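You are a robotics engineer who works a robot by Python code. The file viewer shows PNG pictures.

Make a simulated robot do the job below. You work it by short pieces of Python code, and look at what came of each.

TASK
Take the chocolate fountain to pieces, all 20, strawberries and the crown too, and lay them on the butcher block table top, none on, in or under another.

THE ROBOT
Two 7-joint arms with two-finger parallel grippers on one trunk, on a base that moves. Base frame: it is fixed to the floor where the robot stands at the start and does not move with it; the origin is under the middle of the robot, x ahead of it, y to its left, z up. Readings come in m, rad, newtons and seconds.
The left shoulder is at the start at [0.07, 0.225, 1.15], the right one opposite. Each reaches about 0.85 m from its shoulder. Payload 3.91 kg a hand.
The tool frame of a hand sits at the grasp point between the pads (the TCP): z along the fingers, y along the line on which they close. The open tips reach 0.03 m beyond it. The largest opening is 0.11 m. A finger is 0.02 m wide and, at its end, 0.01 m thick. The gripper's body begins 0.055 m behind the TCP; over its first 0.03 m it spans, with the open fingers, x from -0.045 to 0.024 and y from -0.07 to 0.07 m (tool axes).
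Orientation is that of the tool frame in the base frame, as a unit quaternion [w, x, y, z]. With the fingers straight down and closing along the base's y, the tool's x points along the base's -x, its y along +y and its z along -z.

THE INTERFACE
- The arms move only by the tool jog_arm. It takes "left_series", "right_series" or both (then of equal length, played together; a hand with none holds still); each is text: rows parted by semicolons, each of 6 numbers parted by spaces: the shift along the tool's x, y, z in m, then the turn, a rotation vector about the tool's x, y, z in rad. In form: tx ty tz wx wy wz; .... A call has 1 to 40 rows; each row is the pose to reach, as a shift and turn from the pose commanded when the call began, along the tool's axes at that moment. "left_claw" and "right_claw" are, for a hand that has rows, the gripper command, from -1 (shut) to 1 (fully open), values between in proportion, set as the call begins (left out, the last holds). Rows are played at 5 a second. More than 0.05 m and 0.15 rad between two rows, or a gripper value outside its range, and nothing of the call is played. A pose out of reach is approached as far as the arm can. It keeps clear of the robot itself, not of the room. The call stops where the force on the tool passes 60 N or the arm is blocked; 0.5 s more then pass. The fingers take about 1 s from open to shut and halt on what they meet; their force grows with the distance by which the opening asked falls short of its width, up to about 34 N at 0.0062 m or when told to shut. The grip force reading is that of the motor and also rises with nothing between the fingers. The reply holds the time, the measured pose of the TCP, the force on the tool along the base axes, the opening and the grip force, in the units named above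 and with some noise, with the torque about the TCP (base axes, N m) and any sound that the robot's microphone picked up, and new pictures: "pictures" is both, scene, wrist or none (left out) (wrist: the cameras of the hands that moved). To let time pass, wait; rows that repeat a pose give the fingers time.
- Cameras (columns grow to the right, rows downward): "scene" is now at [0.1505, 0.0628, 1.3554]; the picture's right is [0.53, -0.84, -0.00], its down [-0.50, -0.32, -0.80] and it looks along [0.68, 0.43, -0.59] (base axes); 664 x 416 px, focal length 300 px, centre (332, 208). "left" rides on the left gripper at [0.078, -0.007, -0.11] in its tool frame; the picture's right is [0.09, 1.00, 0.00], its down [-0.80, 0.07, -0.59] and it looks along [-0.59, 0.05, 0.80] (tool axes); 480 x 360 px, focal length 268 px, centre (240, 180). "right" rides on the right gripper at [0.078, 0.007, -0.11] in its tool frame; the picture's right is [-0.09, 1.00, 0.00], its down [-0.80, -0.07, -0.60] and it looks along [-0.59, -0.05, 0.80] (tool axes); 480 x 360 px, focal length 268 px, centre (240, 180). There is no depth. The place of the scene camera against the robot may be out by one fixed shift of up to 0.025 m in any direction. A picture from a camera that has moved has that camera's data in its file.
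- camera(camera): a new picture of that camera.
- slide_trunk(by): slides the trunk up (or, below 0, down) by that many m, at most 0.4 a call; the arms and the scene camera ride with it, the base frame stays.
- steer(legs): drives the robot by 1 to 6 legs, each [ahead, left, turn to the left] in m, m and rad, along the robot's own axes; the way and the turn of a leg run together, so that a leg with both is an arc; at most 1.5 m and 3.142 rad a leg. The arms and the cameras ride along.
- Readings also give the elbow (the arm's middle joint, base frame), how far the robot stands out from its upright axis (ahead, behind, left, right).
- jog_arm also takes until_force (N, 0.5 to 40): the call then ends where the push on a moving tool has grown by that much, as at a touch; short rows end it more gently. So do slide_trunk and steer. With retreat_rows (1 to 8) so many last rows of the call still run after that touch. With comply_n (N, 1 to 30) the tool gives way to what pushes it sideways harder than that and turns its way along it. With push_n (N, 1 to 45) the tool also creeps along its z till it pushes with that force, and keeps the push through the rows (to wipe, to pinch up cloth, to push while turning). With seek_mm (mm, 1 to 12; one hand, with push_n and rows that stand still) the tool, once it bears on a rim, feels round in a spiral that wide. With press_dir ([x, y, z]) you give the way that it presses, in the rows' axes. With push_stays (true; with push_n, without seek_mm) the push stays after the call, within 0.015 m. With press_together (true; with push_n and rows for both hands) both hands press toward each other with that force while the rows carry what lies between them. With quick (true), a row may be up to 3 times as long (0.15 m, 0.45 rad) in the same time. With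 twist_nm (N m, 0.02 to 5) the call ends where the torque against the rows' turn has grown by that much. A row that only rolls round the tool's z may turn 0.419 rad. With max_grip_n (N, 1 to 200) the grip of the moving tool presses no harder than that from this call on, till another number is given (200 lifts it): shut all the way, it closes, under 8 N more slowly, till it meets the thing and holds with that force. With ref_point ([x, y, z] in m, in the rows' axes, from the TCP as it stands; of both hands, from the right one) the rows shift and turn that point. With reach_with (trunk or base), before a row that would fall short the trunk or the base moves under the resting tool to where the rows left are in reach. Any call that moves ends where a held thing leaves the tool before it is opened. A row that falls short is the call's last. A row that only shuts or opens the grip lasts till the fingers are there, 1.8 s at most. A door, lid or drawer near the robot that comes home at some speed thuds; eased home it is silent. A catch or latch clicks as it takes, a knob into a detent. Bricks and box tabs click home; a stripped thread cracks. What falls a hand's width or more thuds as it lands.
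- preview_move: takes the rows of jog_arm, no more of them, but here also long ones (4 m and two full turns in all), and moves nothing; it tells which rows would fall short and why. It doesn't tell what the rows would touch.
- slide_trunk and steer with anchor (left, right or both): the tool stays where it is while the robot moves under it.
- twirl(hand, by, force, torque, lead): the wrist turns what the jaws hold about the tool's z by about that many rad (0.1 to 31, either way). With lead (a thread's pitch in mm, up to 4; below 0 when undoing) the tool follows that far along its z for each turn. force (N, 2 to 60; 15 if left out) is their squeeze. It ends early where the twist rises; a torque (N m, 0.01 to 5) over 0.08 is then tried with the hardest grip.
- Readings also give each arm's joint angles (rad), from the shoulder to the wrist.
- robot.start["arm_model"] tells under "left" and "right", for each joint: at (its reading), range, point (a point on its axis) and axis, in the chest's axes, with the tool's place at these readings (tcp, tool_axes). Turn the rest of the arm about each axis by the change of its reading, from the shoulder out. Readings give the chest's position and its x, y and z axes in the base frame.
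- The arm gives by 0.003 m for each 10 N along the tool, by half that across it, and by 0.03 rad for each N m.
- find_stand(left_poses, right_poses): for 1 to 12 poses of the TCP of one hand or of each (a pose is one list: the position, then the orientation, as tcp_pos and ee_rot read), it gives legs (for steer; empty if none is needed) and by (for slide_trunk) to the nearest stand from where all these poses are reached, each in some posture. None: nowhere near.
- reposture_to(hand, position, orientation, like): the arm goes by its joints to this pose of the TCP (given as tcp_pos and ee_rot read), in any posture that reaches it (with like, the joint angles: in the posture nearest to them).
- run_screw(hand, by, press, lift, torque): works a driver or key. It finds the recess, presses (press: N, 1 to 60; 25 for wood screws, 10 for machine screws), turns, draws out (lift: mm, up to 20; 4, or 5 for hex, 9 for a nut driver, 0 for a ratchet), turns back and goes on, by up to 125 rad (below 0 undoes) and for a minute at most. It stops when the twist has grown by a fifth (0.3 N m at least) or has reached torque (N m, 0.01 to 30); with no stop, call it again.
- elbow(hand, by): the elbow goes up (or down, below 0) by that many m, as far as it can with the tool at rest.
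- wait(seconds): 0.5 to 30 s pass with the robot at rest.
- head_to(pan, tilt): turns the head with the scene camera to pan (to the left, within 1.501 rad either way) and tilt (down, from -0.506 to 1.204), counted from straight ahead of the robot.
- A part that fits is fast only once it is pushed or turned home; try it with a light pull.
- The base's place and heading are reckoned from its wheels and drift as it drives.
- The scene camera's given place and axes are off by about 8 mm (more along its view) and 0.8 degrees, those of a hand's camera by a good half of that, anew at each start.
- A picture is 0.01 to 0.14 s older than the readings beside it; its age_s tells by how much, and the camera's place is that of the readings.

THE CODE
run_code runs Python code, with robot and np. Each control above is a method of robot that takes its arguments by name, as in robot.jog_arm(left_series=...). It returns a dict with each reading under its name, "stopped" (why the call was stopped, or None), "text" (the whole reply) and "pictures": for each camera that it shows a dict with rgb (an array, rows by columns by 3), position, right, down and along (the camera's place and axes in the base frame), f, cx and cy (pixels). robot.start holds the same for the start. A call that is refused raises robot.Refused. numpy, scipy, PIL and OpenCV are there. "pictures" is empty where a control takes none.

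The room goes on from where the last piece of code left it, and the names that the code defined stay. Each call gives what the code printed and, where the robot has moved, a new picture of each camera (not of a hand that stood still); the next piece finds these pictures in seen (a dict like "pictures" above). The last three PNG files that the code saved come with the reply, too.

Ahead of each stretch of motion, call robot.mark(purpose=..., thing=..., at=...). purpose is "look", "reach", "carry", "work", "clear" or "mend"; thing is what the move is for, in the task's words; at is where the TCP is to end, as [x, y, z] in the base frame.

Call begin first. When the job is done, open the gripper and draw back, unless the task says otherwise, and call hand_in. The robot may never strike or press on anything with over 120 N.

Request:
begin()

```text
The code runs in /workdir/runs/start0.
time_s: 0.0
left_tcp_pos: [0.2911, 0.4211, 0.9993]
left_ee_rot: [-0.001, 0.0, 1.0, 0.001]
left_ft_force: [0.2, 1.5, 0.3]
left_ft_torque: [0.0, -0.03, 0.04]
left_width: 0.11
left_finger_force: 0.1
left_joint angles: [0.431, 2.32, -0.426, 2.299, -1.168, 0.56, 2.094]
left_elbow: [0.0055, 0.4522, 1.3395]
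right_tcp_pos: [0.3422, -0.2934, 1.1645]
right_ee_rot: [-0.001, 0.0, 1.0, 0.0]
right_ft_force: [-0.4, -0.8, 0.2]
right_ft_torque: [0.01, 0.03, 0.0]
right_width: 0.1099
right_finger_force: 0.1
right_joint angles: [0.168, 2.559, 0.337, 2.084, -1.332, 1.08, 2.321]
right_elbow: [0.0481, -0.385, 1.4046]
trunk travel left (down, up): [-0.645, 0.295]
robot x, y, heading: [-0.0011, 0.0019, -0.002]
stands out: [0.396, 0.265, 0.528, 0.46]
chest position: [0.0022, 0.0015, 1.1496]
chest axes: [[1.0, 0.0, -0.0019], [0.0, 1.0, -0.0006], [0.0019, 0.0006, 1.0]]
head pan, tilt: [0.564, 0.634]
at 0 s; pictures: scene, right, left
```

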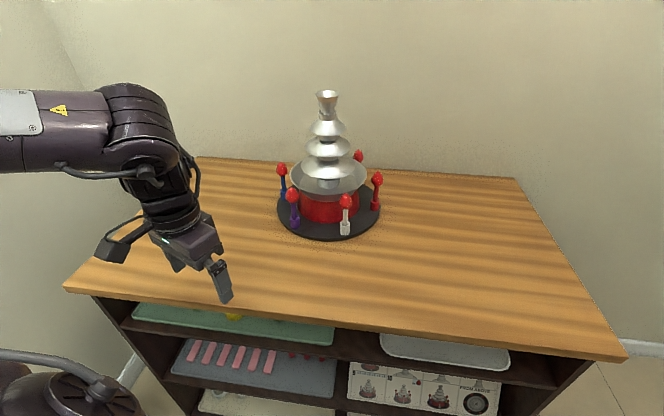

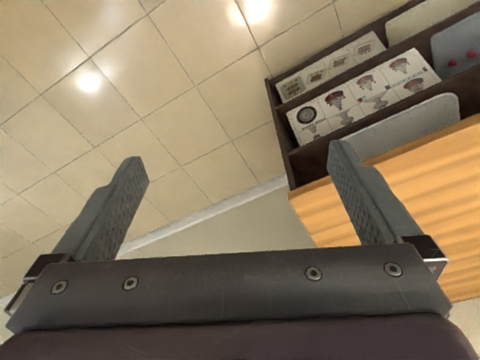

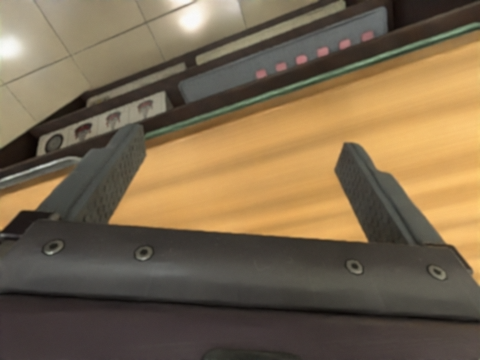

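```python
from PIL import Image
import json
print(robot.start.keys())
print(robot.start['arm_model'])
for k,p in robot.start['pictures'].items():
    print(k,{a:b for a,b in p.items() if a!='rgb'})
p=robot.start['pictures']['scene']
def crop(p,box,s,name):
    im=Image.fromarray(p['rgb'] if isinstance(p,dict) else p).crop(box)
    im=im.resize((im.width*s,im.height*s),Image.BICUBIC); im.save(name)
crop(p,(260,80,400,250),6,'a.png')
crop(p,(330,340,520,416),6,'b.png')
crop(robot.start['pictures']['right'],(260,20,480,180),5,'c.png')
```

```text
dict_keys(['stopped', 'text', 'time_s', 'left_tcp_pos', 'left_ee_rot', 'left_ft_force', 'left_ft_torque', 'left_width', 'left_finger_force', 'left_joint angles', 'left_elbow', 'right_tcp_pos', 'right_ee_rot', 'right_ft_force', 'right_ft_torque', 'right_width', 'right_finger_force', 'right_joint angles', 'right_elbow', 'trunk travel left (down, up)', 'robot x, y, heading', 'stands out', 'chest position', 'chest axes', 'head pan, tilt', 'pictures', 'arm_model'])
{'left': {'at': [0.43179, 2.31937, -0.42516, 2.29947, -1.1671, 0.56095, 2.0937], 'range': [[-1.15192, 2.96706], [-0.40143, 2.56563], [-2.56563, 2.56563], [0.03491, 2.51327], [-1.46608, 1.46608], [-2.00713, 2.00713], [-3.00197, 3.00197]], 'point': [[0.0678, 0.1543, 0.0004], [0.0678, 0.2243, 0.0005], [0.0421, 0.2902, 0.0561], [0.0011, 0.4496, 0.188], [0.2666, 0.385, 0.1046], [0.2867, 0.4196, 0.0411], [0.2868, 0.4196, -0.0139]], 'axis': [[0.0, -1.0, -0.0006], [0.9074, -0.0002, 0.4202], [0.286, -0.7322, -0.6181], [-0.0939, 0.6205, -0.7786], [-0.4215, -0.7332, -0.5335], [-0.8663, 0.4995, -0.002], [-0.0026, -0.0006, 1.0]], 'slides': [False, False, False, False, False, False, False], 'tcp': [0.2872, 0.4197, -0.1489], 'tool_axes': [[-1.0, 0.0001, -0.0026], [0.0001, 1.0, 0.0006], [0.0026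, 0.0006, -1.0]]}, 'right': {'at': [0.16755, 2.559, 0.3365, 2.08322, -1.33204, 1.08053, 2.32129], 'range': [[-1.15192, 2.96706], [-0.40143, 2.56563], [-2.56563, 2.56563], [0.03491, 2.51327], [-1.46608, 1.46608], [-2.00713, 2.00713], [-3.00197, 3.00197]], 'point': [[0.0678, -0.1557, 0.0002], [0.0678, -0.2257, 0.0002], [0.0551, -0.2752, 0.0742], [0.0436, -0.3854, 0.2538], [0.2931, -0.2469, 0.2405], [0.3383, -0.2953, 0.2053], [0.3385, -0.2952, 0.1503]], 'axis': [[0.0, -1.0, -0.0006], [-0.9857, 0.0001, -0.1686], [-0.1408, -0.5507, 0.8227], [-0.413, 0.7879, 0.4568], [0.3185, -0.3449, 0.8829], [0.7314, 0.682, 0.0025], [0.0029, 0.0006, -1.0]], 'slides': [False, False, False, False, False, False, False], 'tcp': [0.3389, -0.2952, 0.0153], 'tool_axes': [[-1.0, -0.0001, -0.0029], [-0.0001, 1.0, 0.0006], [0.0029, 0.0006, -1.0]]}}
scene {'position': array([0.1505, 0.0628, 1.3554]), 'right': array([ 5.348e-01, -8.450e-01, -5.000e-04]), 'down': array([-0.5023, -0.3174, -0.8043]), 'along': array([ 0.6795,  0.4304, -0.5942]), 'f': 300.5, 'cx': 332.0, 'cy': 208.0, 'age_s': 0.034}
right {'position': array([ 0.266 , -0.2871,  1.2744]), 'right': array([ 8.670e-02,  9.962e-01, -5.000e-04]), 'down': array([ 0.803 , -0.0696,  0.5919]), 'along': array([ 0.5896, -0.0517, -0.806 ]), 'f': 268.4, 'cx': 240.0, 'cy': 180.0, 'age_s': 0.044}
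left {'position': array([0.2136, 0.413 , 1.1084]), 'right': array([-8.730e-02,  9.962e-01, -1.000e-04]), 'down': array([0.8022, 0.0703, 0.5929]), 'along': array([ 0.5907,  0.0517, -0.8052]), 'f': 268.4, 'cx': 240.0, 'cy': 180.0, 'age_s': 0.045}
at 0 s; pictures: a.png, b.png, c.png
```

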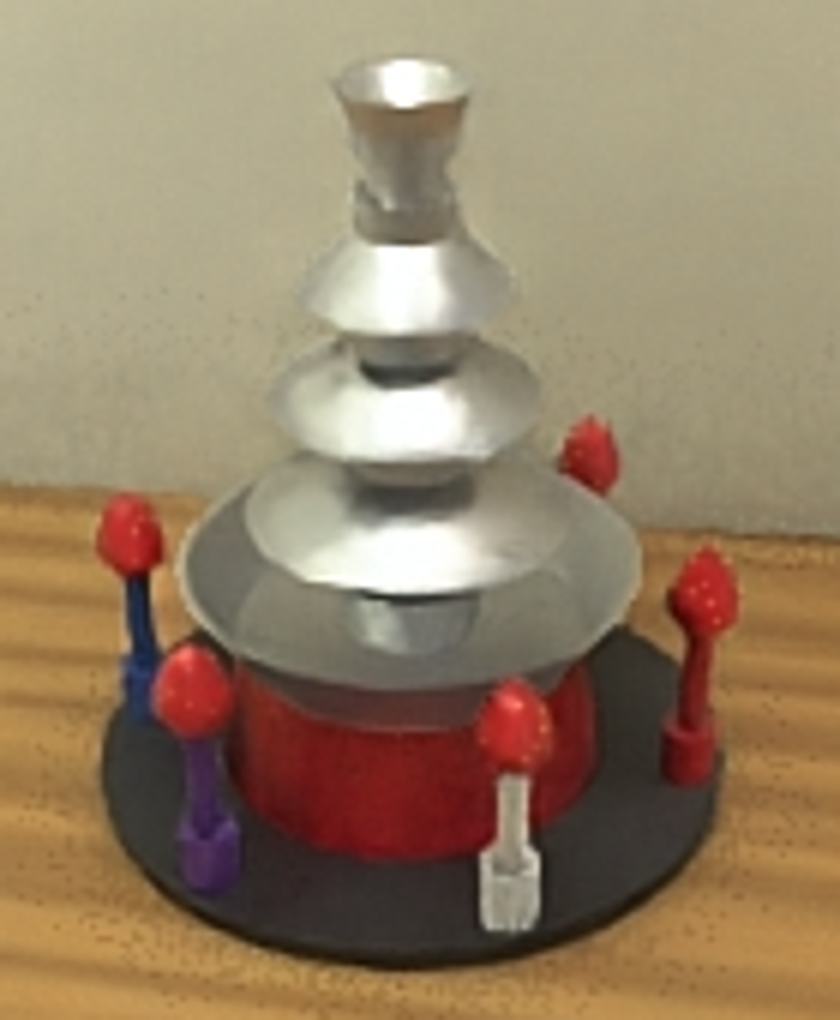

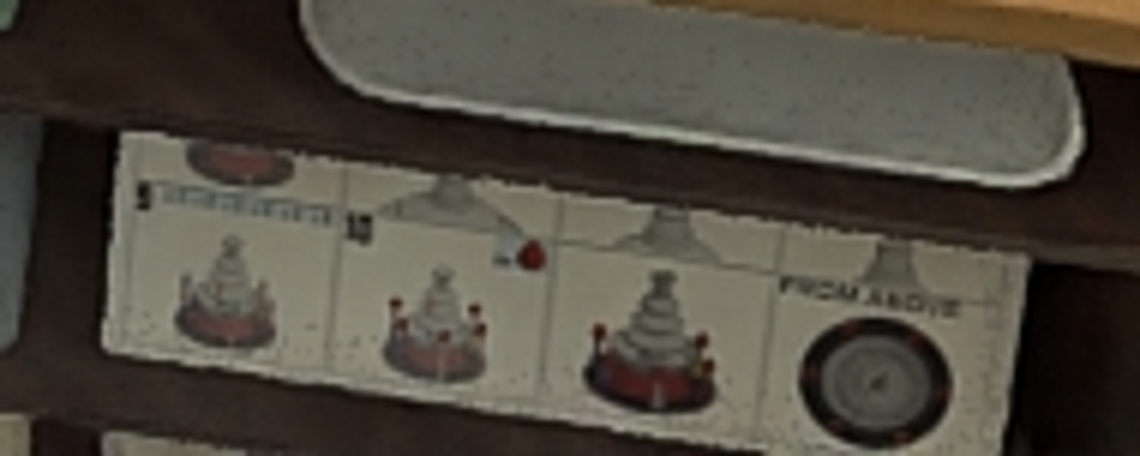

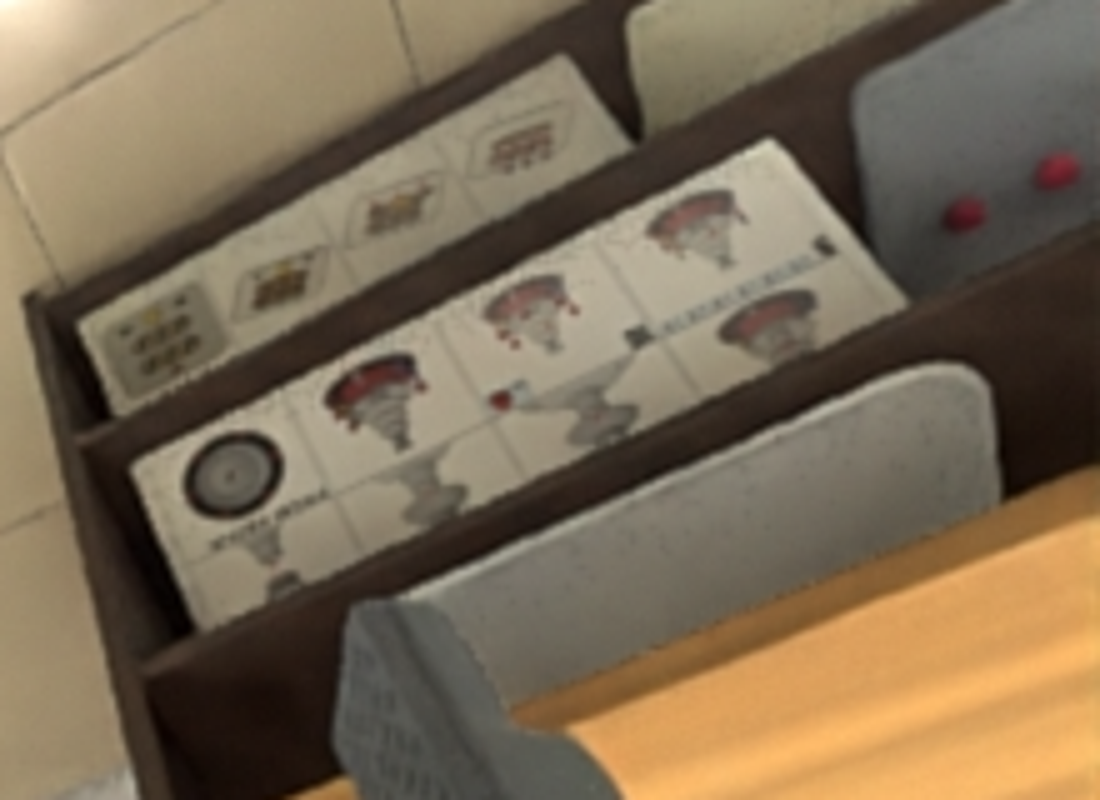

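```python
from scipy.spatial.transform import Rotation as Rot
import cv2
np.set_printoptions(precision=4,suppress=True)
def ray(p,u,v):
    d=np.array(p['along'])+np.array(p['right'])*(u-p['cx'])/p['f']+np.array(p['down'])*(v-p['cy'])/p['f']
    return np.array(p['position']),d/np.linalg.norm(d)
def onz(p,u,v,z):
    o,d=ray(p,u,v); return o+d*(z-o[2])/d[2]
def proj(p,X):
    X=np.asarray(X,float)-p['position']
    z=X@p['along']
    return np.stack([p['cx']+p['f']*(X@p['right'])/z,p['cy']+p['f']*(X@p['down'])/z],-1)
def tri(*obs):
    A=np.zeros((3,3));b=np.zeros(3);rs=[]
    for p,u,v in obs:
        o,d=ray(p,u,v);M=np.eye(3)-np.outer(d,d);A+=M;b+=M@o;rs.append((o,M))
    X=np.linalg.solve(A,b)
    return X,[float(np.linalg.norm(M@(X-o))) for o,M in rs]
def avg(cam,n=6):
    ims=[]
    for i in range(n):
        r=robot.camera(camera=cam); p=r['pictures'][cam]; ims.append(p['rgb'].astype(float))
    q=dict(p); q['rgb']=np.clip(np.mean(ims,0),0,255).astype(np.uint8); return q
S0=avg('scene'); R0=avg('right'); L0=avg('left')
print(tri((S0,628,357),(R0,289,194)))
for z in (0.8,0.85,0.9):
    print(z,[onz(S0,*uv,z) for uv in [(628,357),(63,286),(514,177),(197,156),(328,208)]])
crop(S0,(260,80,400,250),6,'a.png')
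crop(S0,(0,0,664,416),2,'b.png')
crop(L0,(20,0,400,180),4,'c.png')
```

```text
(array([ 0.6238, -0.2172,  0.8554]), [0.006143435660422263, 0.00614343566042225])
0.8 [array([ 0.6856, -0.2499,  0.8   ]), array([0.1992, 0.8271, 0.8   ]), array([1.2962, 0.01  , 0.8   ]), array([0.7931, 1.1191, 0.8   ]), array([0.779 , 0.4756, 0.8   ])]
0.85 [array([ 0.6375, -0.2217,  0.85  ]), array([0.1948, 0.7583, 0.85  ]), array([1.1931, 0.0147, 0.85  ]), array([0.7352, 1.024 , 0.85  ]), array([0.7224, 0.4385, 0.85  ])]
0.9 [array([ 0.5893, -0.1936,  0.9   ]), array([0.1904, 0.6895, 0.9   ]), array([1.0899, 0.0195, 0.9   ]), array([0.6774, 0.9289, 0.9   ]), array([0.6658, 0.4013, 0.9   ])]
at 0 s; pictures: a.png, b.png, c.png
```

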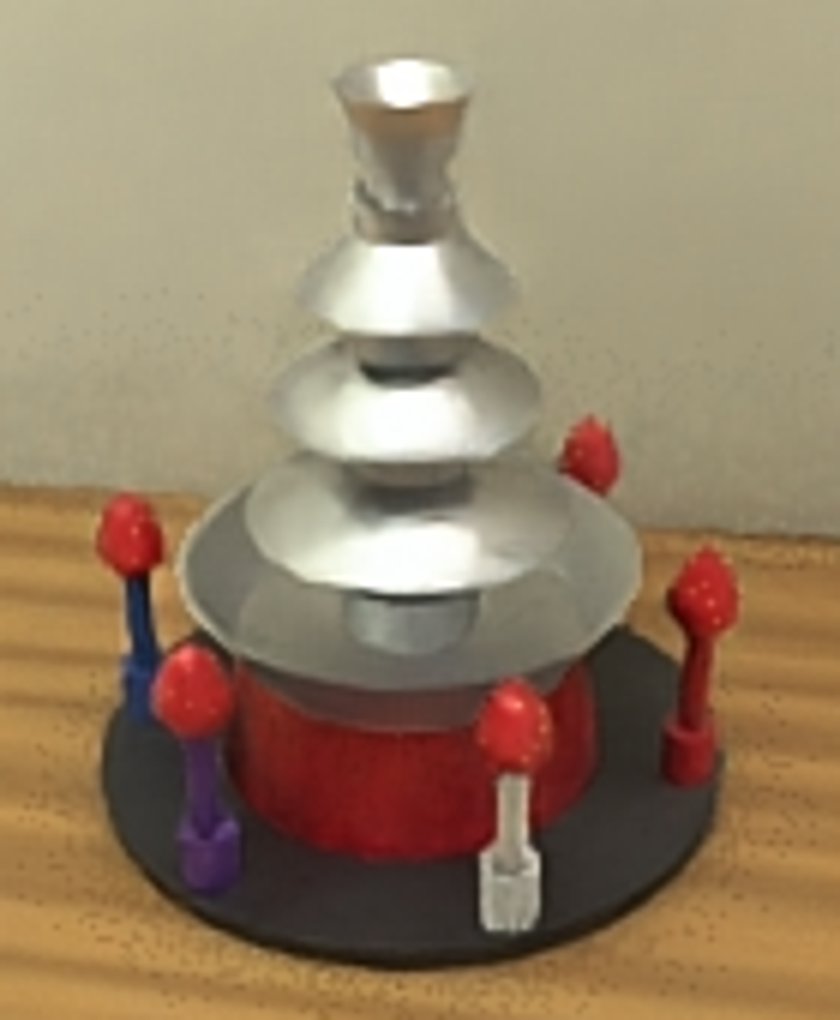

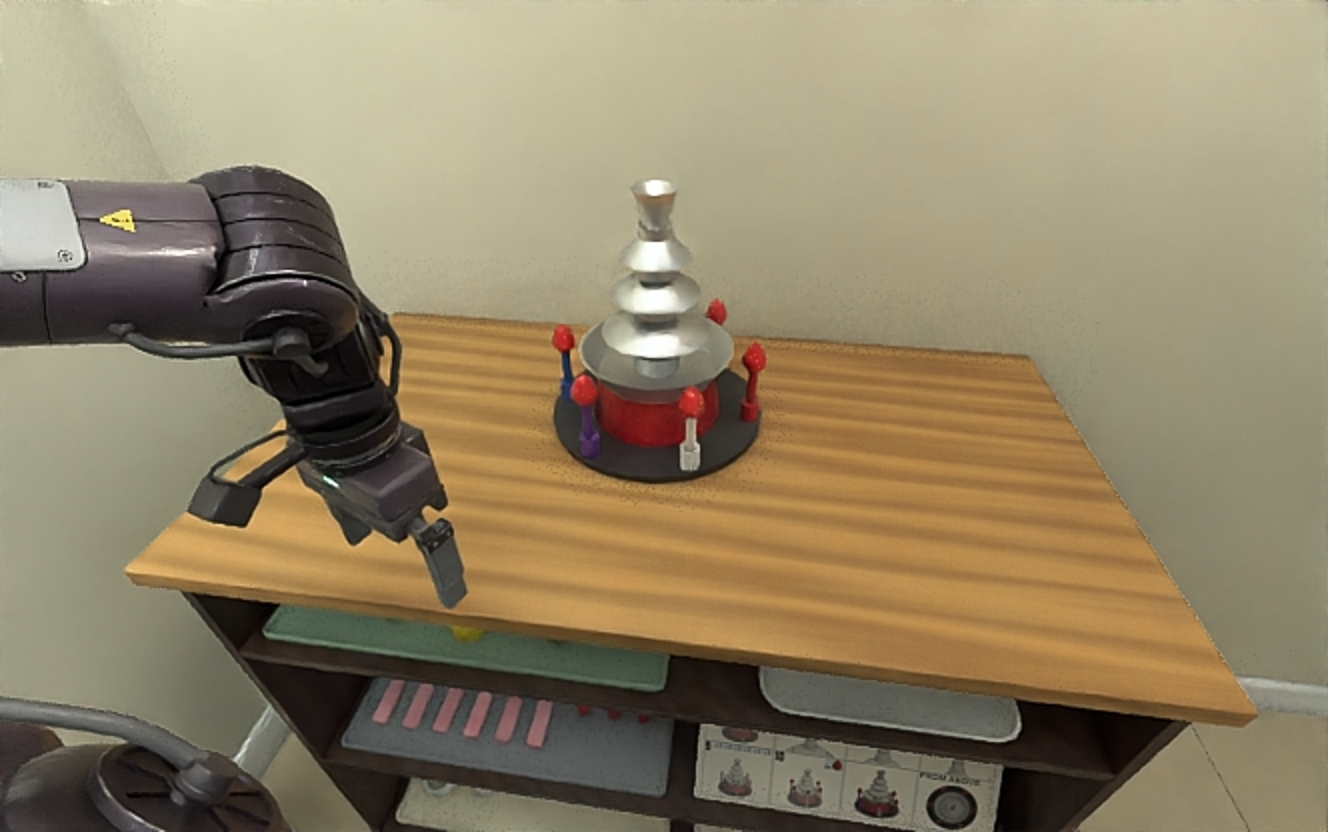

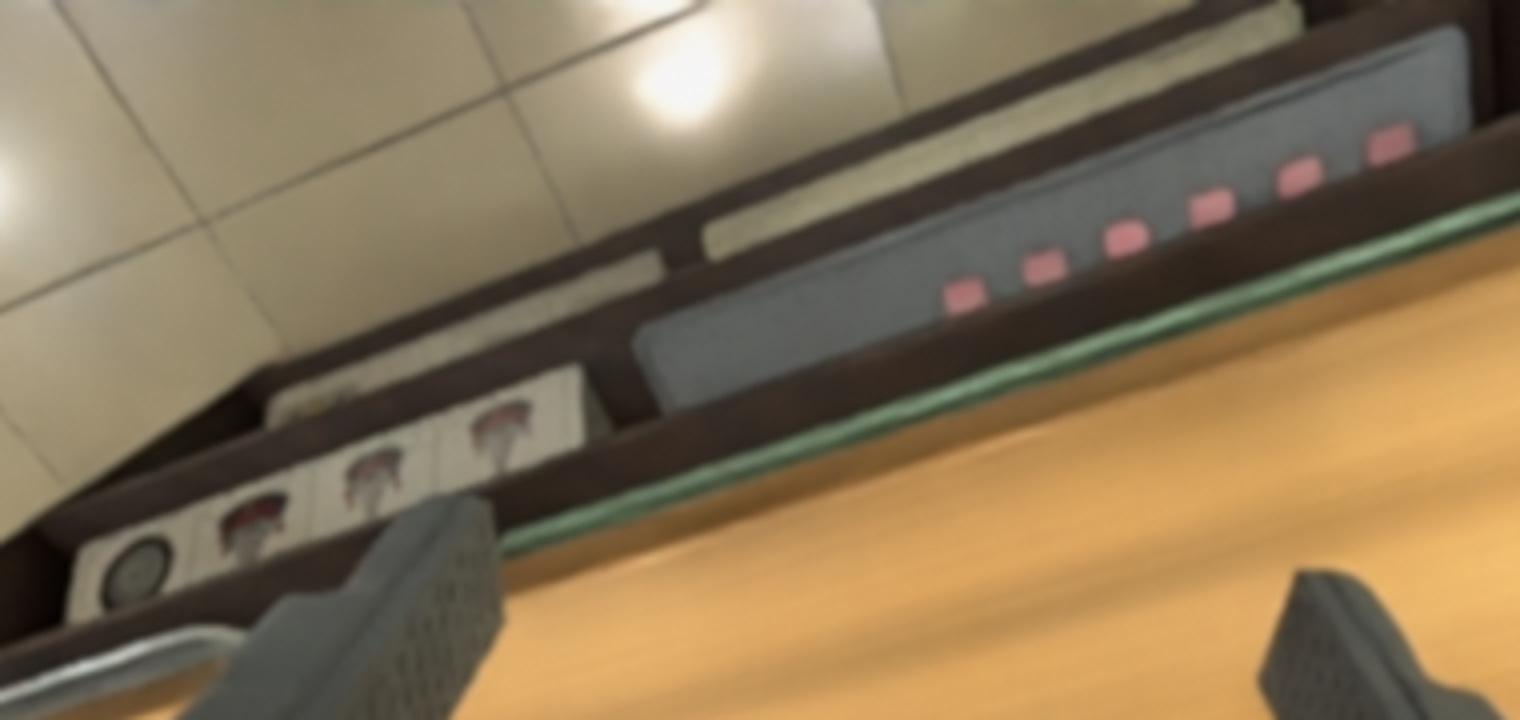

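```python
from scipy.optimize import least_squares
ZT=0.855
def c2(x,y): return (260+(x+0.5)/6-0.5,80+(y+0.5)/6-0.5)
def fitcirc(p,pts,z=None,c=None):
    def res(a):
        if z is not None: cx,cy,r,zz=a[0],a[1],a[2],z
        else: cx,cy,r,zz=c[0],c[1],a[0],a[1]
        return [np.linalg.norm(onz(p,u,v,zz)[:2]-[cx,cy])-r for u,v in pts]
    a0=[0.7,0.4,0.1] if z is not None else [0.05,1.0]
    s=least_squares(res,a0); return s.x,np.abs(s.fun).max()
pl=[c2(*q) for q in [(102,770),(150,868),(250,930),(410,957),(560,927),(670,858),(722,765),(690,675),(640,632),(125,700)]]
a,e=fitcirc(S0,pl,z=ZT+0.008);print('plate',a,e);C=a[:2]
for n,pts in dict(bowl=[(177,570),(230,645),(410,688),(580,645),(642,565),(590,490),(230,492)],
 t1=[(244,515),(300,580),(410,595),(530,570),(575,515)],t2=[(268,400),(320,452),(410,464),(500,450),(542,400)],t3=[(297,290),(340,330),(410,337),(480,325),(518,285)],
 crown=[(333,80),(400,57),(470,80),(400,107)],red=[(228,770),(290,838),(410,860),(540,830),(598,750)]).items():
    print(n,fitcirc(S0,[c2(*q) for q in pts],c=C))
for n,b,t in [('purple',(210,875),(193,690)),('white',(510,915),(515,725)),('red',(686,770),(705,592)),('blue',(145,705),(130,535))]:
    B=onz(S0,*c2(*b),ZT+0.008); o,d=ray(S0,*c2(*t)); s=((B-o)[:2]@d[:2])/(d[:2]@d[:2]); T=o+d*s
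    print(n,B,T,np.linalg.norm(B[:2]-C),np.degrees(np.arctan2(*(B[:2]-C)[::-1])))
cs=[onz(S0,*uv,ZT) for uv in [(628,355),(63,285),(514,177),(197,156)]]
print(cs); e=cs[1]-cs[0]; print(np.arctan2(-e[0],e[1])); e=cs[3]-cs[2]; print(np.arctan2(-e[0],e[1]))
AM=robot.start['arm_model']
def fk(h,q):
    m=AM[h];R=np.eye(3);t=np.zeros(3);pts=[]
    for i in range(7):
        a=np.array(m['axis'][i]);a=a/np.linalg.norm(a);p=np.array(m['point'][i])
        pts.append(R@p+t)
        Ri=Rot.from_rotvec(a*(q[i]-m['at'][i])).as_matrix()
        t=R@(p-Ri@p)+t;R=R@Ri
    return R@np.array(m['tcp'])+t,R@np.array(m['tool_axes']).T,np.array(pts)
print(fk('left',np.zeros(7)));print(fk('right',np.zeros(7)))
```

```text
plate [0.7283 0.4406 0.1463] 0.004693257229223147
bowl (array([0.1022, 0.9625]), np.float64(0.0018732517319815234))
t1 (array([0.0712, 0.9843]), np.float64(0.0021223392135551605))
t2 (array([0.0569, 1.0351]), np.float64(0.002279617432361797))
t3 (array([0.0445, 1.0822]), np.float64(0.0014635752840173807))
crown (array([0.6903, 1.3554]), np.float64(3.3306690738754696e-16))
red (array([0.6903, 1.3554]), np.float64(7.771561172376096e-15))
purple [0.5991 0.4603 0.863 ] [0.5994 0.46   0.9579] 0.130640234238262 171.33213726496527
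white [0.6451 0.3391 0.863 ] [0.6449 0.3395 0.9591] 0.13122042403330653 -129.33101081527357
red [0.7757 0.3219 0.863 ] [0.7758 0.3216 0.9578] 0.12777010072644768 -68.22238909014256
blue [0.6838 0.5663 0.863 ] [0.6853 0.5647 0.956 ] 0.1333198277287751 109.46707639520307
[array([ 0.6369, -0.2194,  0.855 ]), array([0.1956, 0.7544, 0.855 ]), array([1.1828, 0.0152, 0.855 ]), array([0.7294, 1.0145, 0.855 ])]
0.4255445577710451
0.4259106196962048
(array([ 0.0695,  0.2248, -0.8495]), array([[-1.    , -0.    ,  0.0019],
       [-0.    ,  1.    ,  0.0006],
       [-0.0019,  0.0006, -1.    ]]), array([[ 0.0678,  0.1543,  0.0004],
       [ 0.0678,  0.2243,  0.0005],
       [ 0.068 ,  0.2243, -0.0895],
       [ 0.0884,  0.2244, -0.2994],
       [ 0.0689,  0.2247, -0.5844],
       [ 0.0691,  0.2247, -0.6595],
       [ 0.0692,  0.2247, -0.7145]]))
(array([ 0.0695, -0.2252, -0.8498]), array([[-1.    , -0.0003,  0.0019],
       [-0.0003,  1.    ,  0.0008],
       [-0.0019,  0.0008, -1.    ]]), array([[ 0.0678, -0.1557,  0.0002],
       [ 0.0678, -0.2257,  0.0002],
       [ 0.0679, -0.2257, -0.0897],
       [ 0.0884, -0.2255, -0.2998],
       [ 0.069 , -0.2253, -0.5848],
       [ 0.0691, -0.2252, -0.6598],
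       [ 0.0692, -0.2252, -0.7148]]))
at 0 s; pictures: none, as the robot has not moved
```

```python
robot.mark(purpose="look",thing="floor between the robot and the table",at=robot.start['left_tcp_pos'])
r=robot.head_to(pan=0.0,tilt=1.15)
print(r['text'])
S1=avg('scene',3); print({a:b for a,b in S1.items() if a!='rgb'})
crop(S1,(0,0,664,416),2,'a.png')
```

```text
time_s: 1.4
left_tcp_pos: [0.2913, 0.4211, 0.9995]
left_ee_rot: [-0.001, 0.0, 1.0, 0.0]
left_ft_force: [0.0, -0.3, -0.3]
left_ft_torque: [-0.03, 0.02, -0.01]
left_width: 0.11
left_finger_force: 0.1
left_joint angles: [0.429, 2.32, -0.422, 2.297, -1.168, 0.562, 2.093]
left_elbow: [0.0055, 0.4522, 1.3395]
right_tcp_pos: [0.3426, -0.2932, 1.1641]
right_ee_rot: [-0.001, 0.0, 1.0, -0.001]
right_ft_force: [0.2, 0.0, 0.2]
right_ft_torque: [0.01, 0.02, -0.03]
right_width: 0.1099
right_finger_force: 0.1
right_joint angles: [0.166, 2.56, 0.337, 2.082, -1.332, 1.08, 2.323]
right_elbow: [0.0474, -0.3834, 1.4037]
trunk travel left (down, up): [-0.645, 0.295]
robot x, y, heading: [-0.0011, 0.0019, -0.002]
stands out: [0.396, 0.265, 0.528, 0.46]
chest position: [0.0022, 0.0015, 1.1496]
chest axes: [[1.0, 0.0, -0.0019], [0.0, 1.0, -0.0006], [0.0019, 0.0006, 1.0]]
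head pan, tilt: [0.002, 1.148]
{'position': array([0.1267, 0.0009, 1.3055]), 'right': array([ 0.0016, -1.    ,  0.0006]), 'down': array([-0.913 , -0.0017, -0.408 ]), 'along': array([ 0.408 ,  0.0001, -0.913 ]), 'f': 300.5, 'cx': 332.0, 'cy': 208.0, 'age_s': 0.018}
at 1 s; pictures: scene, a.png
```

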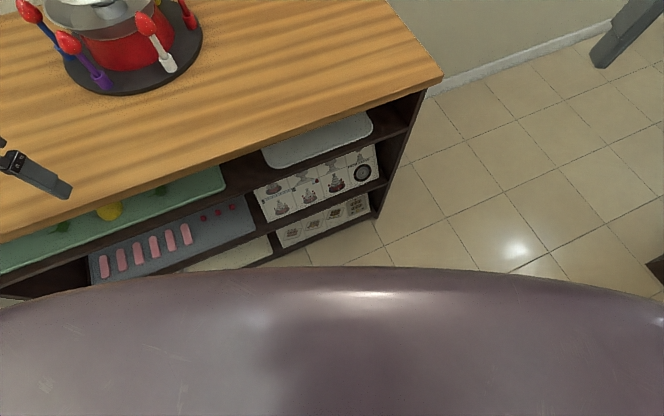

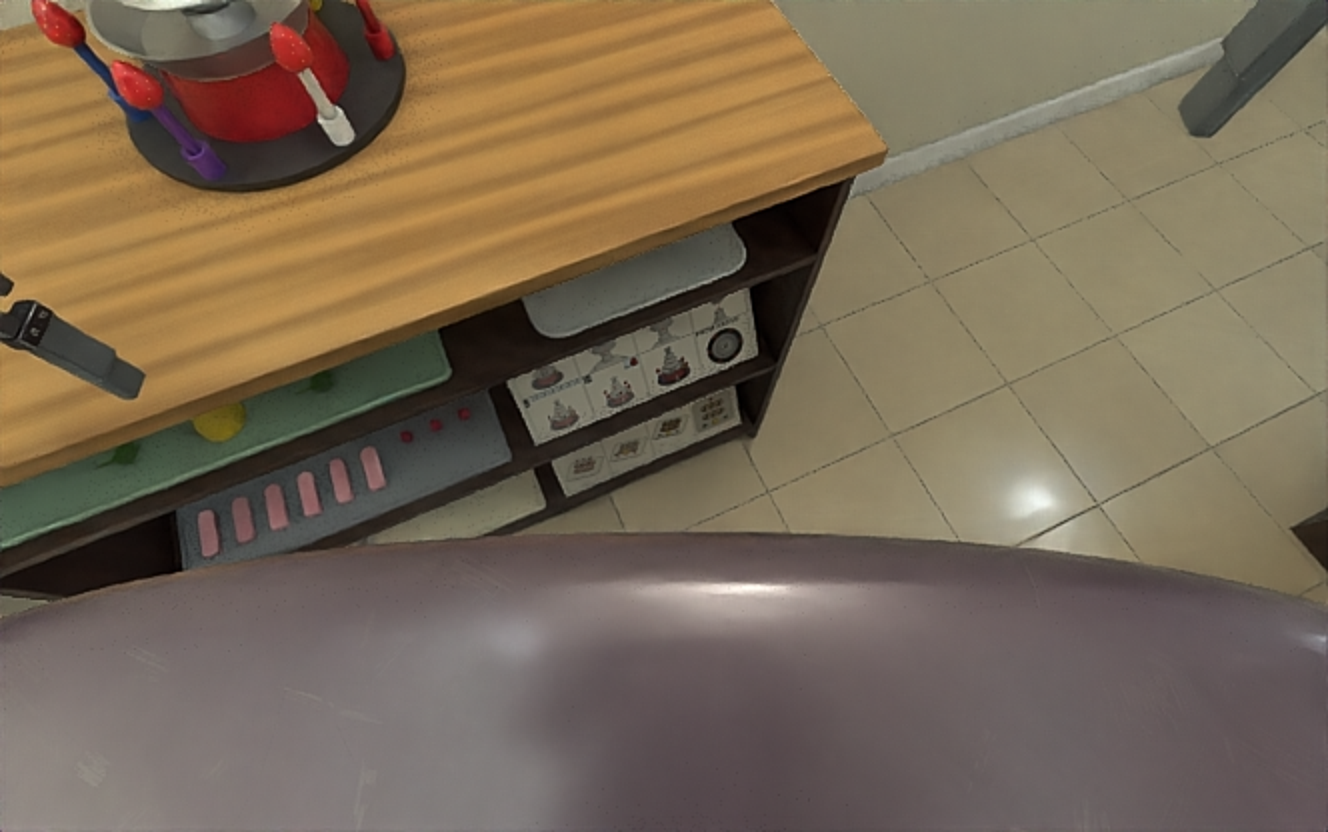

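```python
TH=0.4257
N=np.array([np.cos(TH),np.sin(TH),0]);T=np.array([-np.sin(TH),np.cos(TH),0]);Z=np.array([0,0,1.])
RT=np.stack([N,T,Z],1)
def tb(X): return np.asarray(X)@RT      # base -> table frame
def bt(X): return np.asarray(X)@RT.T
print(tb(onz(S1,377,218,0)), tb(onz(S1,443,75,ZT)))
print(tri((S1,443.5,75),(S0,628,355),(R0,289,194)))
def toolR(yaw,tilt,flip=False):
    # table frame; yaw: heading of the fingers, tilt: 0 = straight down, pi/2 = level. flip: camera on the upper/far side
    d=np.array([np.cos(yaw),np.sin(yaw),0]); z=d*np.sin(tilt)-Z*np.cos(tilt); y=np.array([-np.sin(yaw),np.cos(yaw),0])
    if flip: y=-y
    return np.stack([np.cross(y,z),y,z],1)
def quat(R): 
    q=Rot.from_matrix(R).as_quat(); return [float(q[3]),float(q[0]),float(q[1]),float(q[2])]
def pose(p,R): return [float(x) for x in bt(p)]+quat(RT@R)
for tl in (0,0.8):
    print(robot.find_stand(right_poses=[pose([0.954,0.03,0.96],toolR(0,tl))],left_poses=[pose([0.961,0.16,0.96],toolR(0,tl))])['text'])
print(robot.find_stand(right_poses=[pose([1.05,0.03,0.9],toolR(0,0))])['text'])
```

```text
[ 0.5136 -0.4635  0.    ] [ 0.4775 -0.4645  0.855 ]
(array([ 0.6201, -0.2186,  0.8615]), [0.004898569378351629, 0.00930811430157839, 0.007132970652565974])
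legs: None
by: None
legs: [[0.15, 0.15, 0.0], [0.0, 0.0, 0.262]]
by: 0.0
legs: None
by: None
at 1 s; pictures: scene
```

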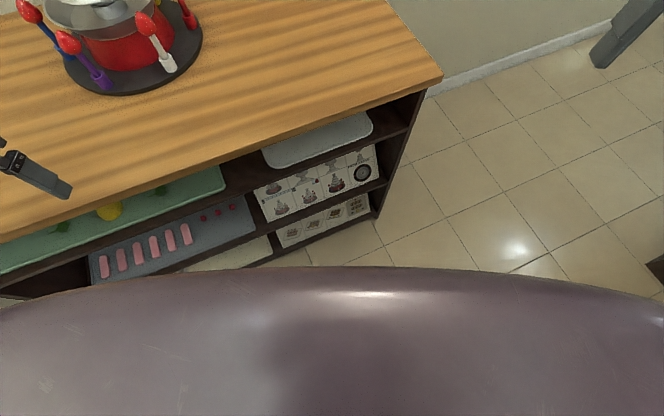

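```python
st=robot.start
x,y,h=st['robot x, y, heading']
disp=bt([0.185,0.10,0])[:2]-[x,y]; th=TH-h
disp=Rot.from_euler('z',-h).as_matrix()[:2,:2]@disp
V=np.array([[np.sin(th),-(1-np.cos(th))],[1-np.cos(th),np.sin(th)]])/th
al=np.linalg.solve(V,disp);print(al,th)
robot.mark(purpose="reach",thing="chocolate fountain",at=[float(v) for v in bt([0.185+0.342,0.10-0.293,1.164])])
r=robot.steer(legs=[[float(al[0]),float(al[1]),float(th)]])
print(r['text'])
r=robot.head_to(pan=0.0,tilt=0.68)
S2=avg('scene',5); print({a:b for a,b in S2.items() if a!='rgb'})
crop(S2,(240,50,430,290),5,'a.png')
```

```text
[0.1615 0.1359] 0.4277
time_s: 3.6
left_tcp_pos: [0.2151, 0.6669, 0.9991]
left_ee_rot: [0.0, -0.213, 0.977, -0.001]
left_ft_force: [0.2, 0.2, -1.0]
left_ft_torque: [0.01, 0.0, -0.01]
left_width: 0.11
left_finger_force: 0.0
left_joint angles: [0.431, 2.32, -0.424, 2.299, -1.168, 0.564, 2.093]
left_elbow: [-0.0593, 0.5734, 1.3381]
right_tcp_pos: [0.5599, 0.0392, 1.1635]
right_ee_rot: [-0.001, -0.214, 0.977, -0.001]
right_ft_force: [-0.4, 0.9, 0.3]
right_ft_torque: [-0.03, -0.03, 0.04]
right_width: 0.1099
right_finger_force: 0.1
right_joint angles: [0.166, 2.56, 0.337, 2.084, -1.332, 1.08, 2.323]
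right_elbow: [0.326, -0.1677, 1.4016]
trunk travel left (down, up): [-0.645, 0.295]
robot x, y, heading: [0.1272, 0.1611, 0.426]
stands out: [0.396, 0.265, 0.528, 0.46]
chest position: [0.1273, 0.1651, 1.15]
chest axes: [[0.9095, 0.4158, -0.002], [-0.4158, 0.9095, -0.0007], [0.0015, 0.0015, 1.0]]
head pan, tilt: [0.002, 1.148]
{'position': array([0.2756, 0.2323, 1.35  ]), 'right': array([ 0.4171, -0.9089,  0.0006]), 'down': array([-0.5738, -0.2638, -0.7754]), 'along': array([ 0.7049,  0.3231, -0.6315]), 'f': 300.5, 'cx': 332.0, 'cy': 208.0, 'age_s': 0.032}
at 5 s; pictures: scene, right, left, a.png
```

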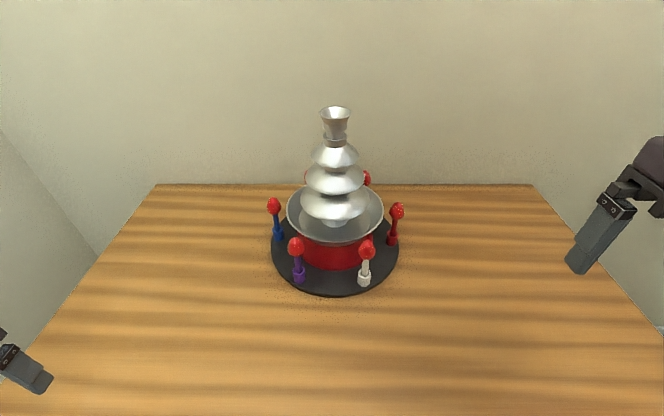

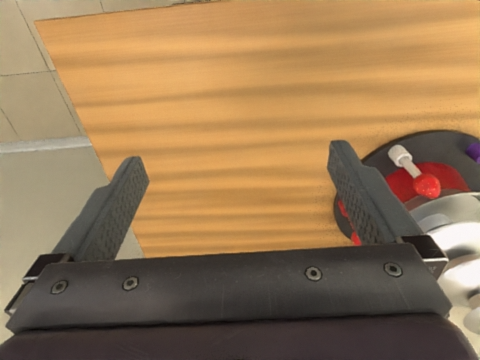

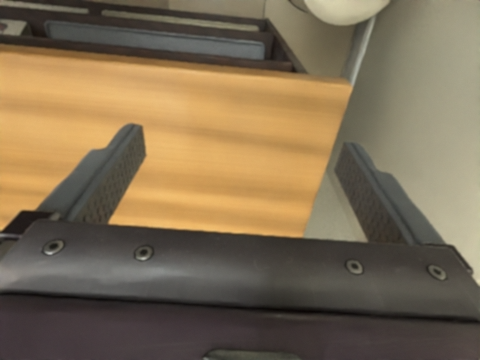

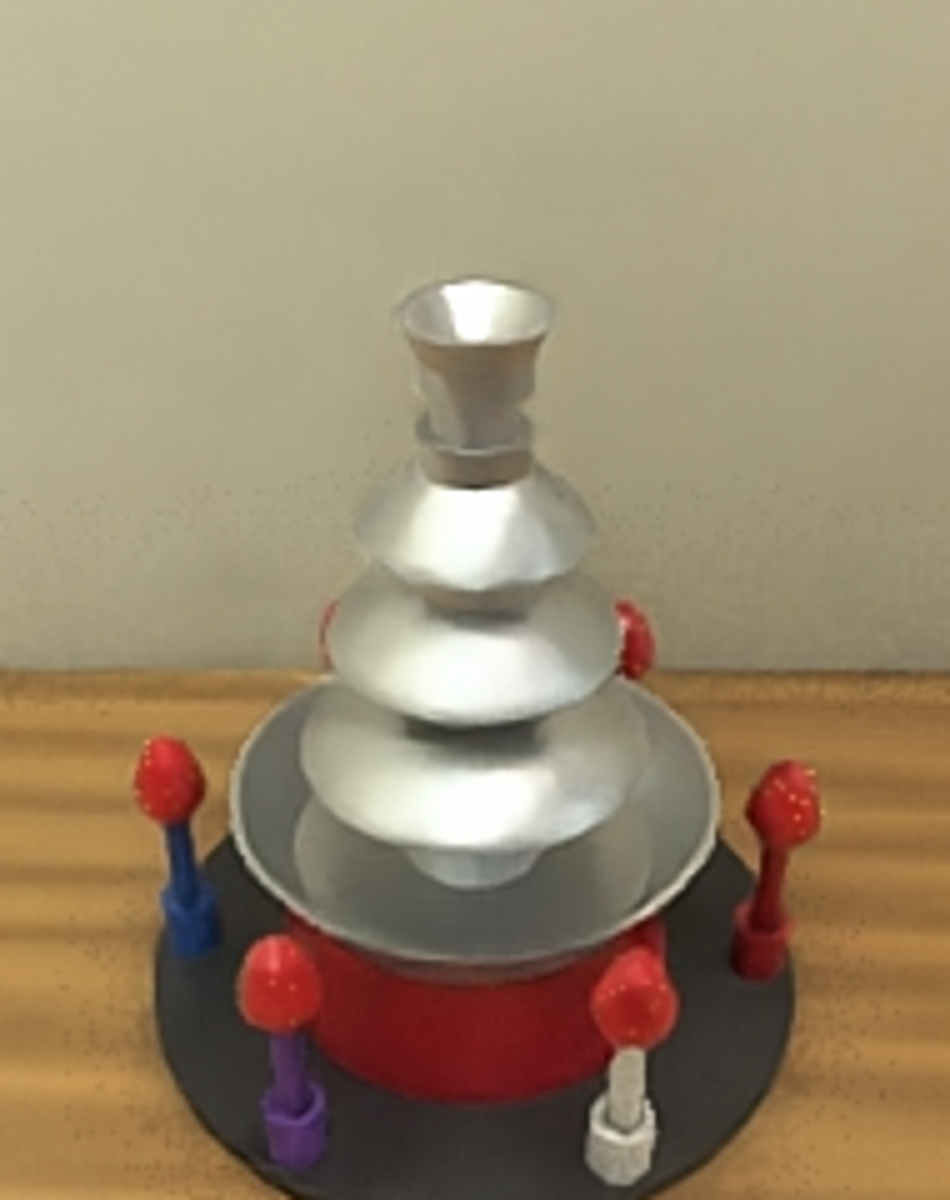

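```python
R2=avg('right',4);L2=avg('left',4)
crop(R2,(320,110,480,340),5,'a.png')
crop(S2,(260,170,410,310),7,'b.png')
crop(S2,(295,95,375,235),8,'c.png')
for p in (R2,L2): print({a:b for a,b in p.items() if a!='rgb'})
```

```text
{'position': array([0.4885, 0.0125, 1.2725]), 'right': array([-0.3335,  0.9428, -0.0008]), 'down': array([0.7591, 0.2689, 0.5929]), 'along': array([ 0.5591,  0.1971, -0.8053]), 'f': 268.4, 'cx': 240.0, 'cy': 180.0, 'age_s': 0.042}
{'position': array([0.1492, 0.6276, 1.1087]), 'right': array([-0.4946,  0.869 ,  0.0008]), 'down': array([0.7   , 0.3978, 0.593 ]), 'along': array([ 0.5151,  0.294 , -0.8052]), 'f': 268.4, 'cx': 240.0, 'cy': 180.0, 'age_s': 0.043}
at 5 s; pictures: a.png, b.png, c.png
```

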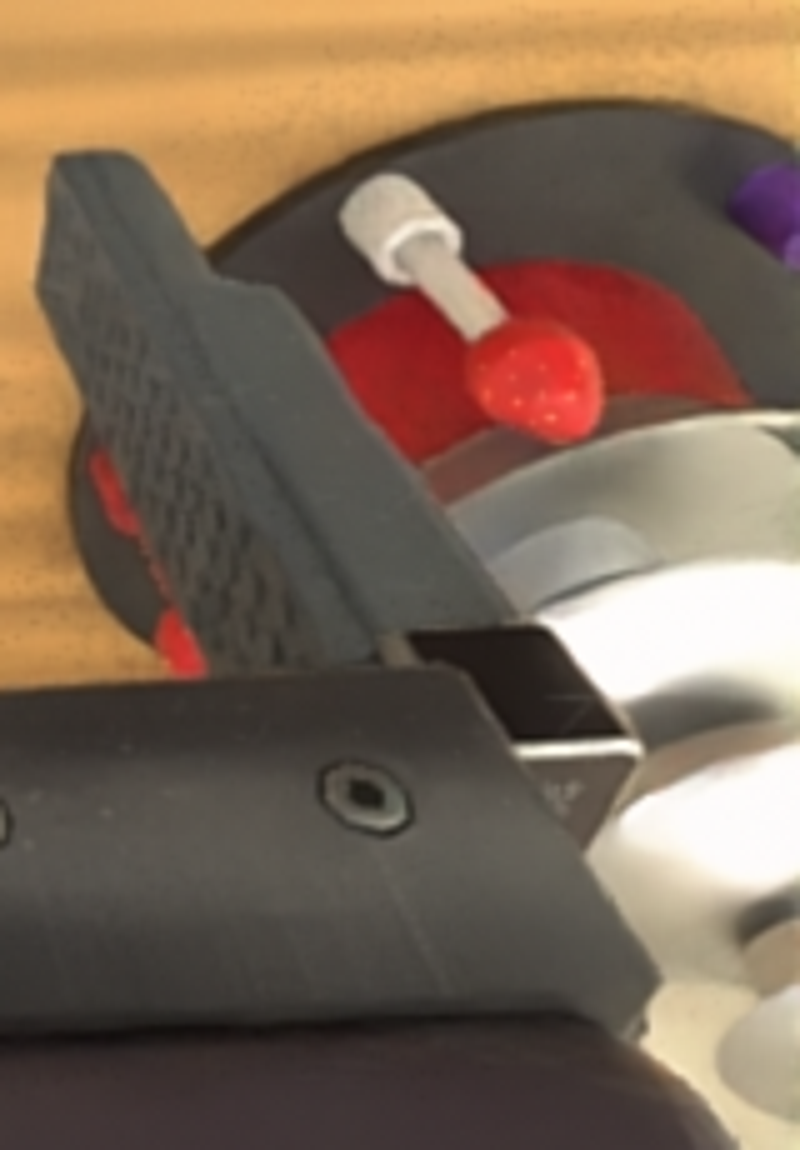

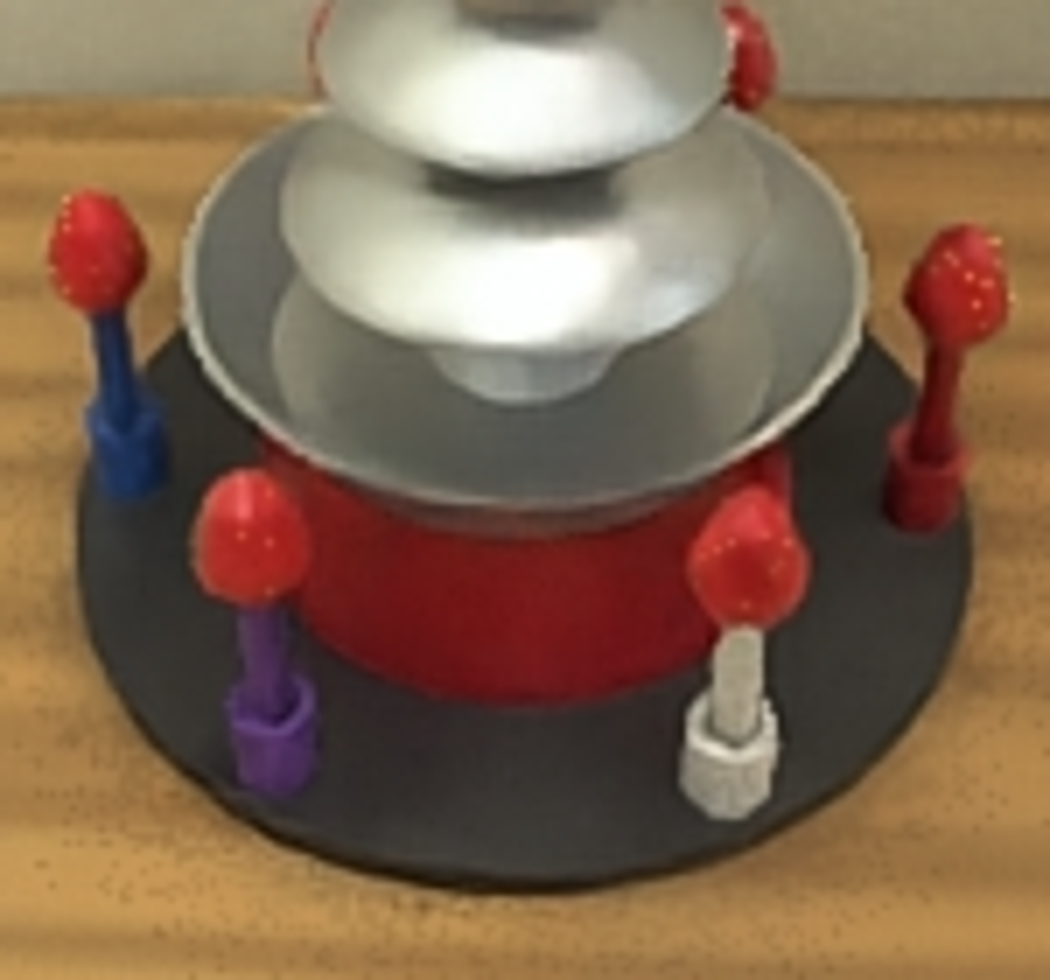

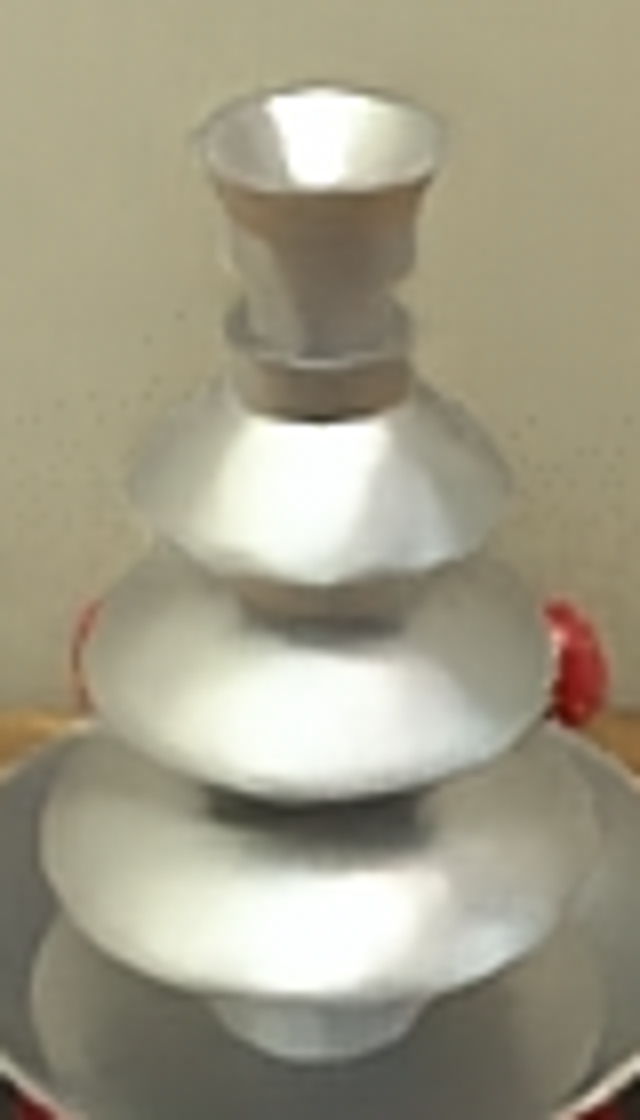

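```python
def cc(x0,y0,s): return lambda x,y:(x0+x/s,y0+y/s)
A=cc(320,110,5);B=cc(260,170,7);Cc=cc(295,95,8);A0=cc(260,80,6);A1=cc(0,0,2)
for n,obs in dict(
 wstraw=[(R2,*A(537,380)),(S2,*B(748,562))],
 wcup=[(R2,*A(422,250)),(S2,*B(733,725))],
 ws0=[(R2,*A(537,380)),(S0,*A0(515,725))],
 ws_ss=[(S2,*B(748,562)),(S0,*A0(515,725)),(S1,*A1(291,47))],
 cornerFR=[(R2,35,21),(R0,289,194),(S1,443.5,75),(S0,628,355)],
 cornerFRh=[(R2,35,21),(R0,289,194)],
 cornerFL=[(L2,351,85),(S0,63,285)]).items():
    X,e=tri(*obs);print(n,tb(X),np.round(e,4))
pl=[B(*q) for q in [(78,550),(115,700),(250,820),(525,883),(790,830),(930,700),(973,550),(930,400),(150,375)]]
a,e=fitcirc(S2,pl,z=ZT+0.008);print('plate',tb([*a[:2],0]),a[2],e);C=a[:2]
def axisz(p,u,v,C):
    o,d=ray(p,u,v); s=((C-o[:2])@d[:2])/(d[:2]@d[:2]); X=o+d*s; return X,(X-o)@p['along']
for n,(x,y,w) in dict(crownrim=(322,138,245),crownneck=(320,255,190),collar3=(318,330,188),t3=(321,480,385),t2=(321,660,470),t1=(320,830,560)).items():
    X,dz=axisz(S2,*Cc(x,y),C);print(n,tb(X),w/8/300.5*dz)
X,dz=axisz(S2,*B(526,280),C);print('bowl',tb(X),690/7/300.5*dz)
print(robot.camera(camera='scene').keys())
```

```text
wstraw [0.6896 0.0417 0.9844] [0.0026 0.0026]
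wcup [0.6886 0.041  0.923 ] [0.0011 0.0011]
ws0 [0.6887 0.0393 0.9873] [0.0017 0.0017]
ws_ss [0.7083 0.038  0.9643] [0.0026 0.0064 0.0045]
cornerFR [ 0.4697 -0.4535  0.8677] [0.0064 0.0073 0.0025 0.0111]
cornerFRh [ 0.4652 -0.4554  0.8672] [0.0051 0.0051]
cornerFL [0.4767 0.6146 0.8531] [0.0153 0.0153]
plate [0.8242 0.0926 0.    ] 0.14368165972604702 0.0024434769767141262
crownrim [0.8243 0.0945 1.1621] 0.04981016252294626
crownneck [0.8243 0.0948 1.137 ] 0.0398835126246473
collar3 [0.8243 0.0951 1.12  ] 0.04030326469711649
t3 [0.8242 0.0942 1.0837] 0.08620210849507669
t2 [0.8242 0.0938 1.0357] 0.11115999737472508
t1 [0.8242 0.0937 0.9851] 0.1398867086822988
bowl [0.8242 0.0932 0.956 ] 0.2030194855992733
dict_keys(['stopped', 'text', 'taken', 'pictures'])
at 5 s; pictures: none, as the robot has not moved
```

```python
from PIL import ImageDraw
def Rq(q): return Rot.from_quat([q[1],q[2],q[3],q[0]]).as_matrix()
cur=r
def fingerpts(st,h,w=None):
    p=np.array(st[h+'_tcp_pos']);R=Rq(st[h+'_ee_rot']); w=st[h+'_width'] if w is None else w
    out=[]
    for s in (-1,1):
        out.append(np.array([p+R@[x,s*(w/2+dy),0.03] for x,dy in [(-.01,0),(.01,0),(.01,.01),(-.01,.01)]]))
    return out
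def overlay(p,box,s,polys=(),pts=(),name=None):
    im=Image.fromarray(p['rgb']).crop(box); im=im.resize((im.width*s,im.height*s),Image.BICUBIC); d=ImageDraw.Draw(im)
    for P in polys:
        uv=(proj(p,P)-box[:2])*s; d.line([tuple(x) for x in uv]+[tuple(uv[0])],fill=(0,255,0),width=1)
    for P in pts:
        u,v=(proj(p,P)-box[:2])*s; d.ellipse([u-3,v-3,u+3,v+3],outline=(0,255,255))
    if name: im.save(name)
    return im
def hcat(ims,name):
    W=sum(i.width for i in ims);H=max(i.height for i in ims);o=Image.new('RGB',(W,H));x=0
    for i in ims:o.paste(i,(x,0));x+=i.width
    o.save(name)
st2=cur
hcat([overlay(S2,(550,230,610,290),8,fingerpts(st2,'right')),overlay(S2,(10,350,70,410),8,fingerpts(st2,'left')),overlay(S0,(195,260,255,320),8,fingerpts(robot.start,'left'))],'a.png')
hcat([overlay(S1,(570,25,630,85),8,fingerpts(robot.start,'right')),overlay(S1,(30,160,90,220),8,fingerpts(robot.start,'left'))],'b.png')
hcat([overlay(R2,(110,140,160,200),7,fingerpts(st2,'right')),overlay(R2,(315,125,365,185),7,fingerpts(st2,'right')),overlay(L2,(105,110,155,170),7,fingerpts(st2,'left')),overlay(L2,(325,130,375,190),7,fingerpts(st2,'left'))],'c.png')
```

```text
at 5 s; pictures: a.png, b.png, c.png
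```

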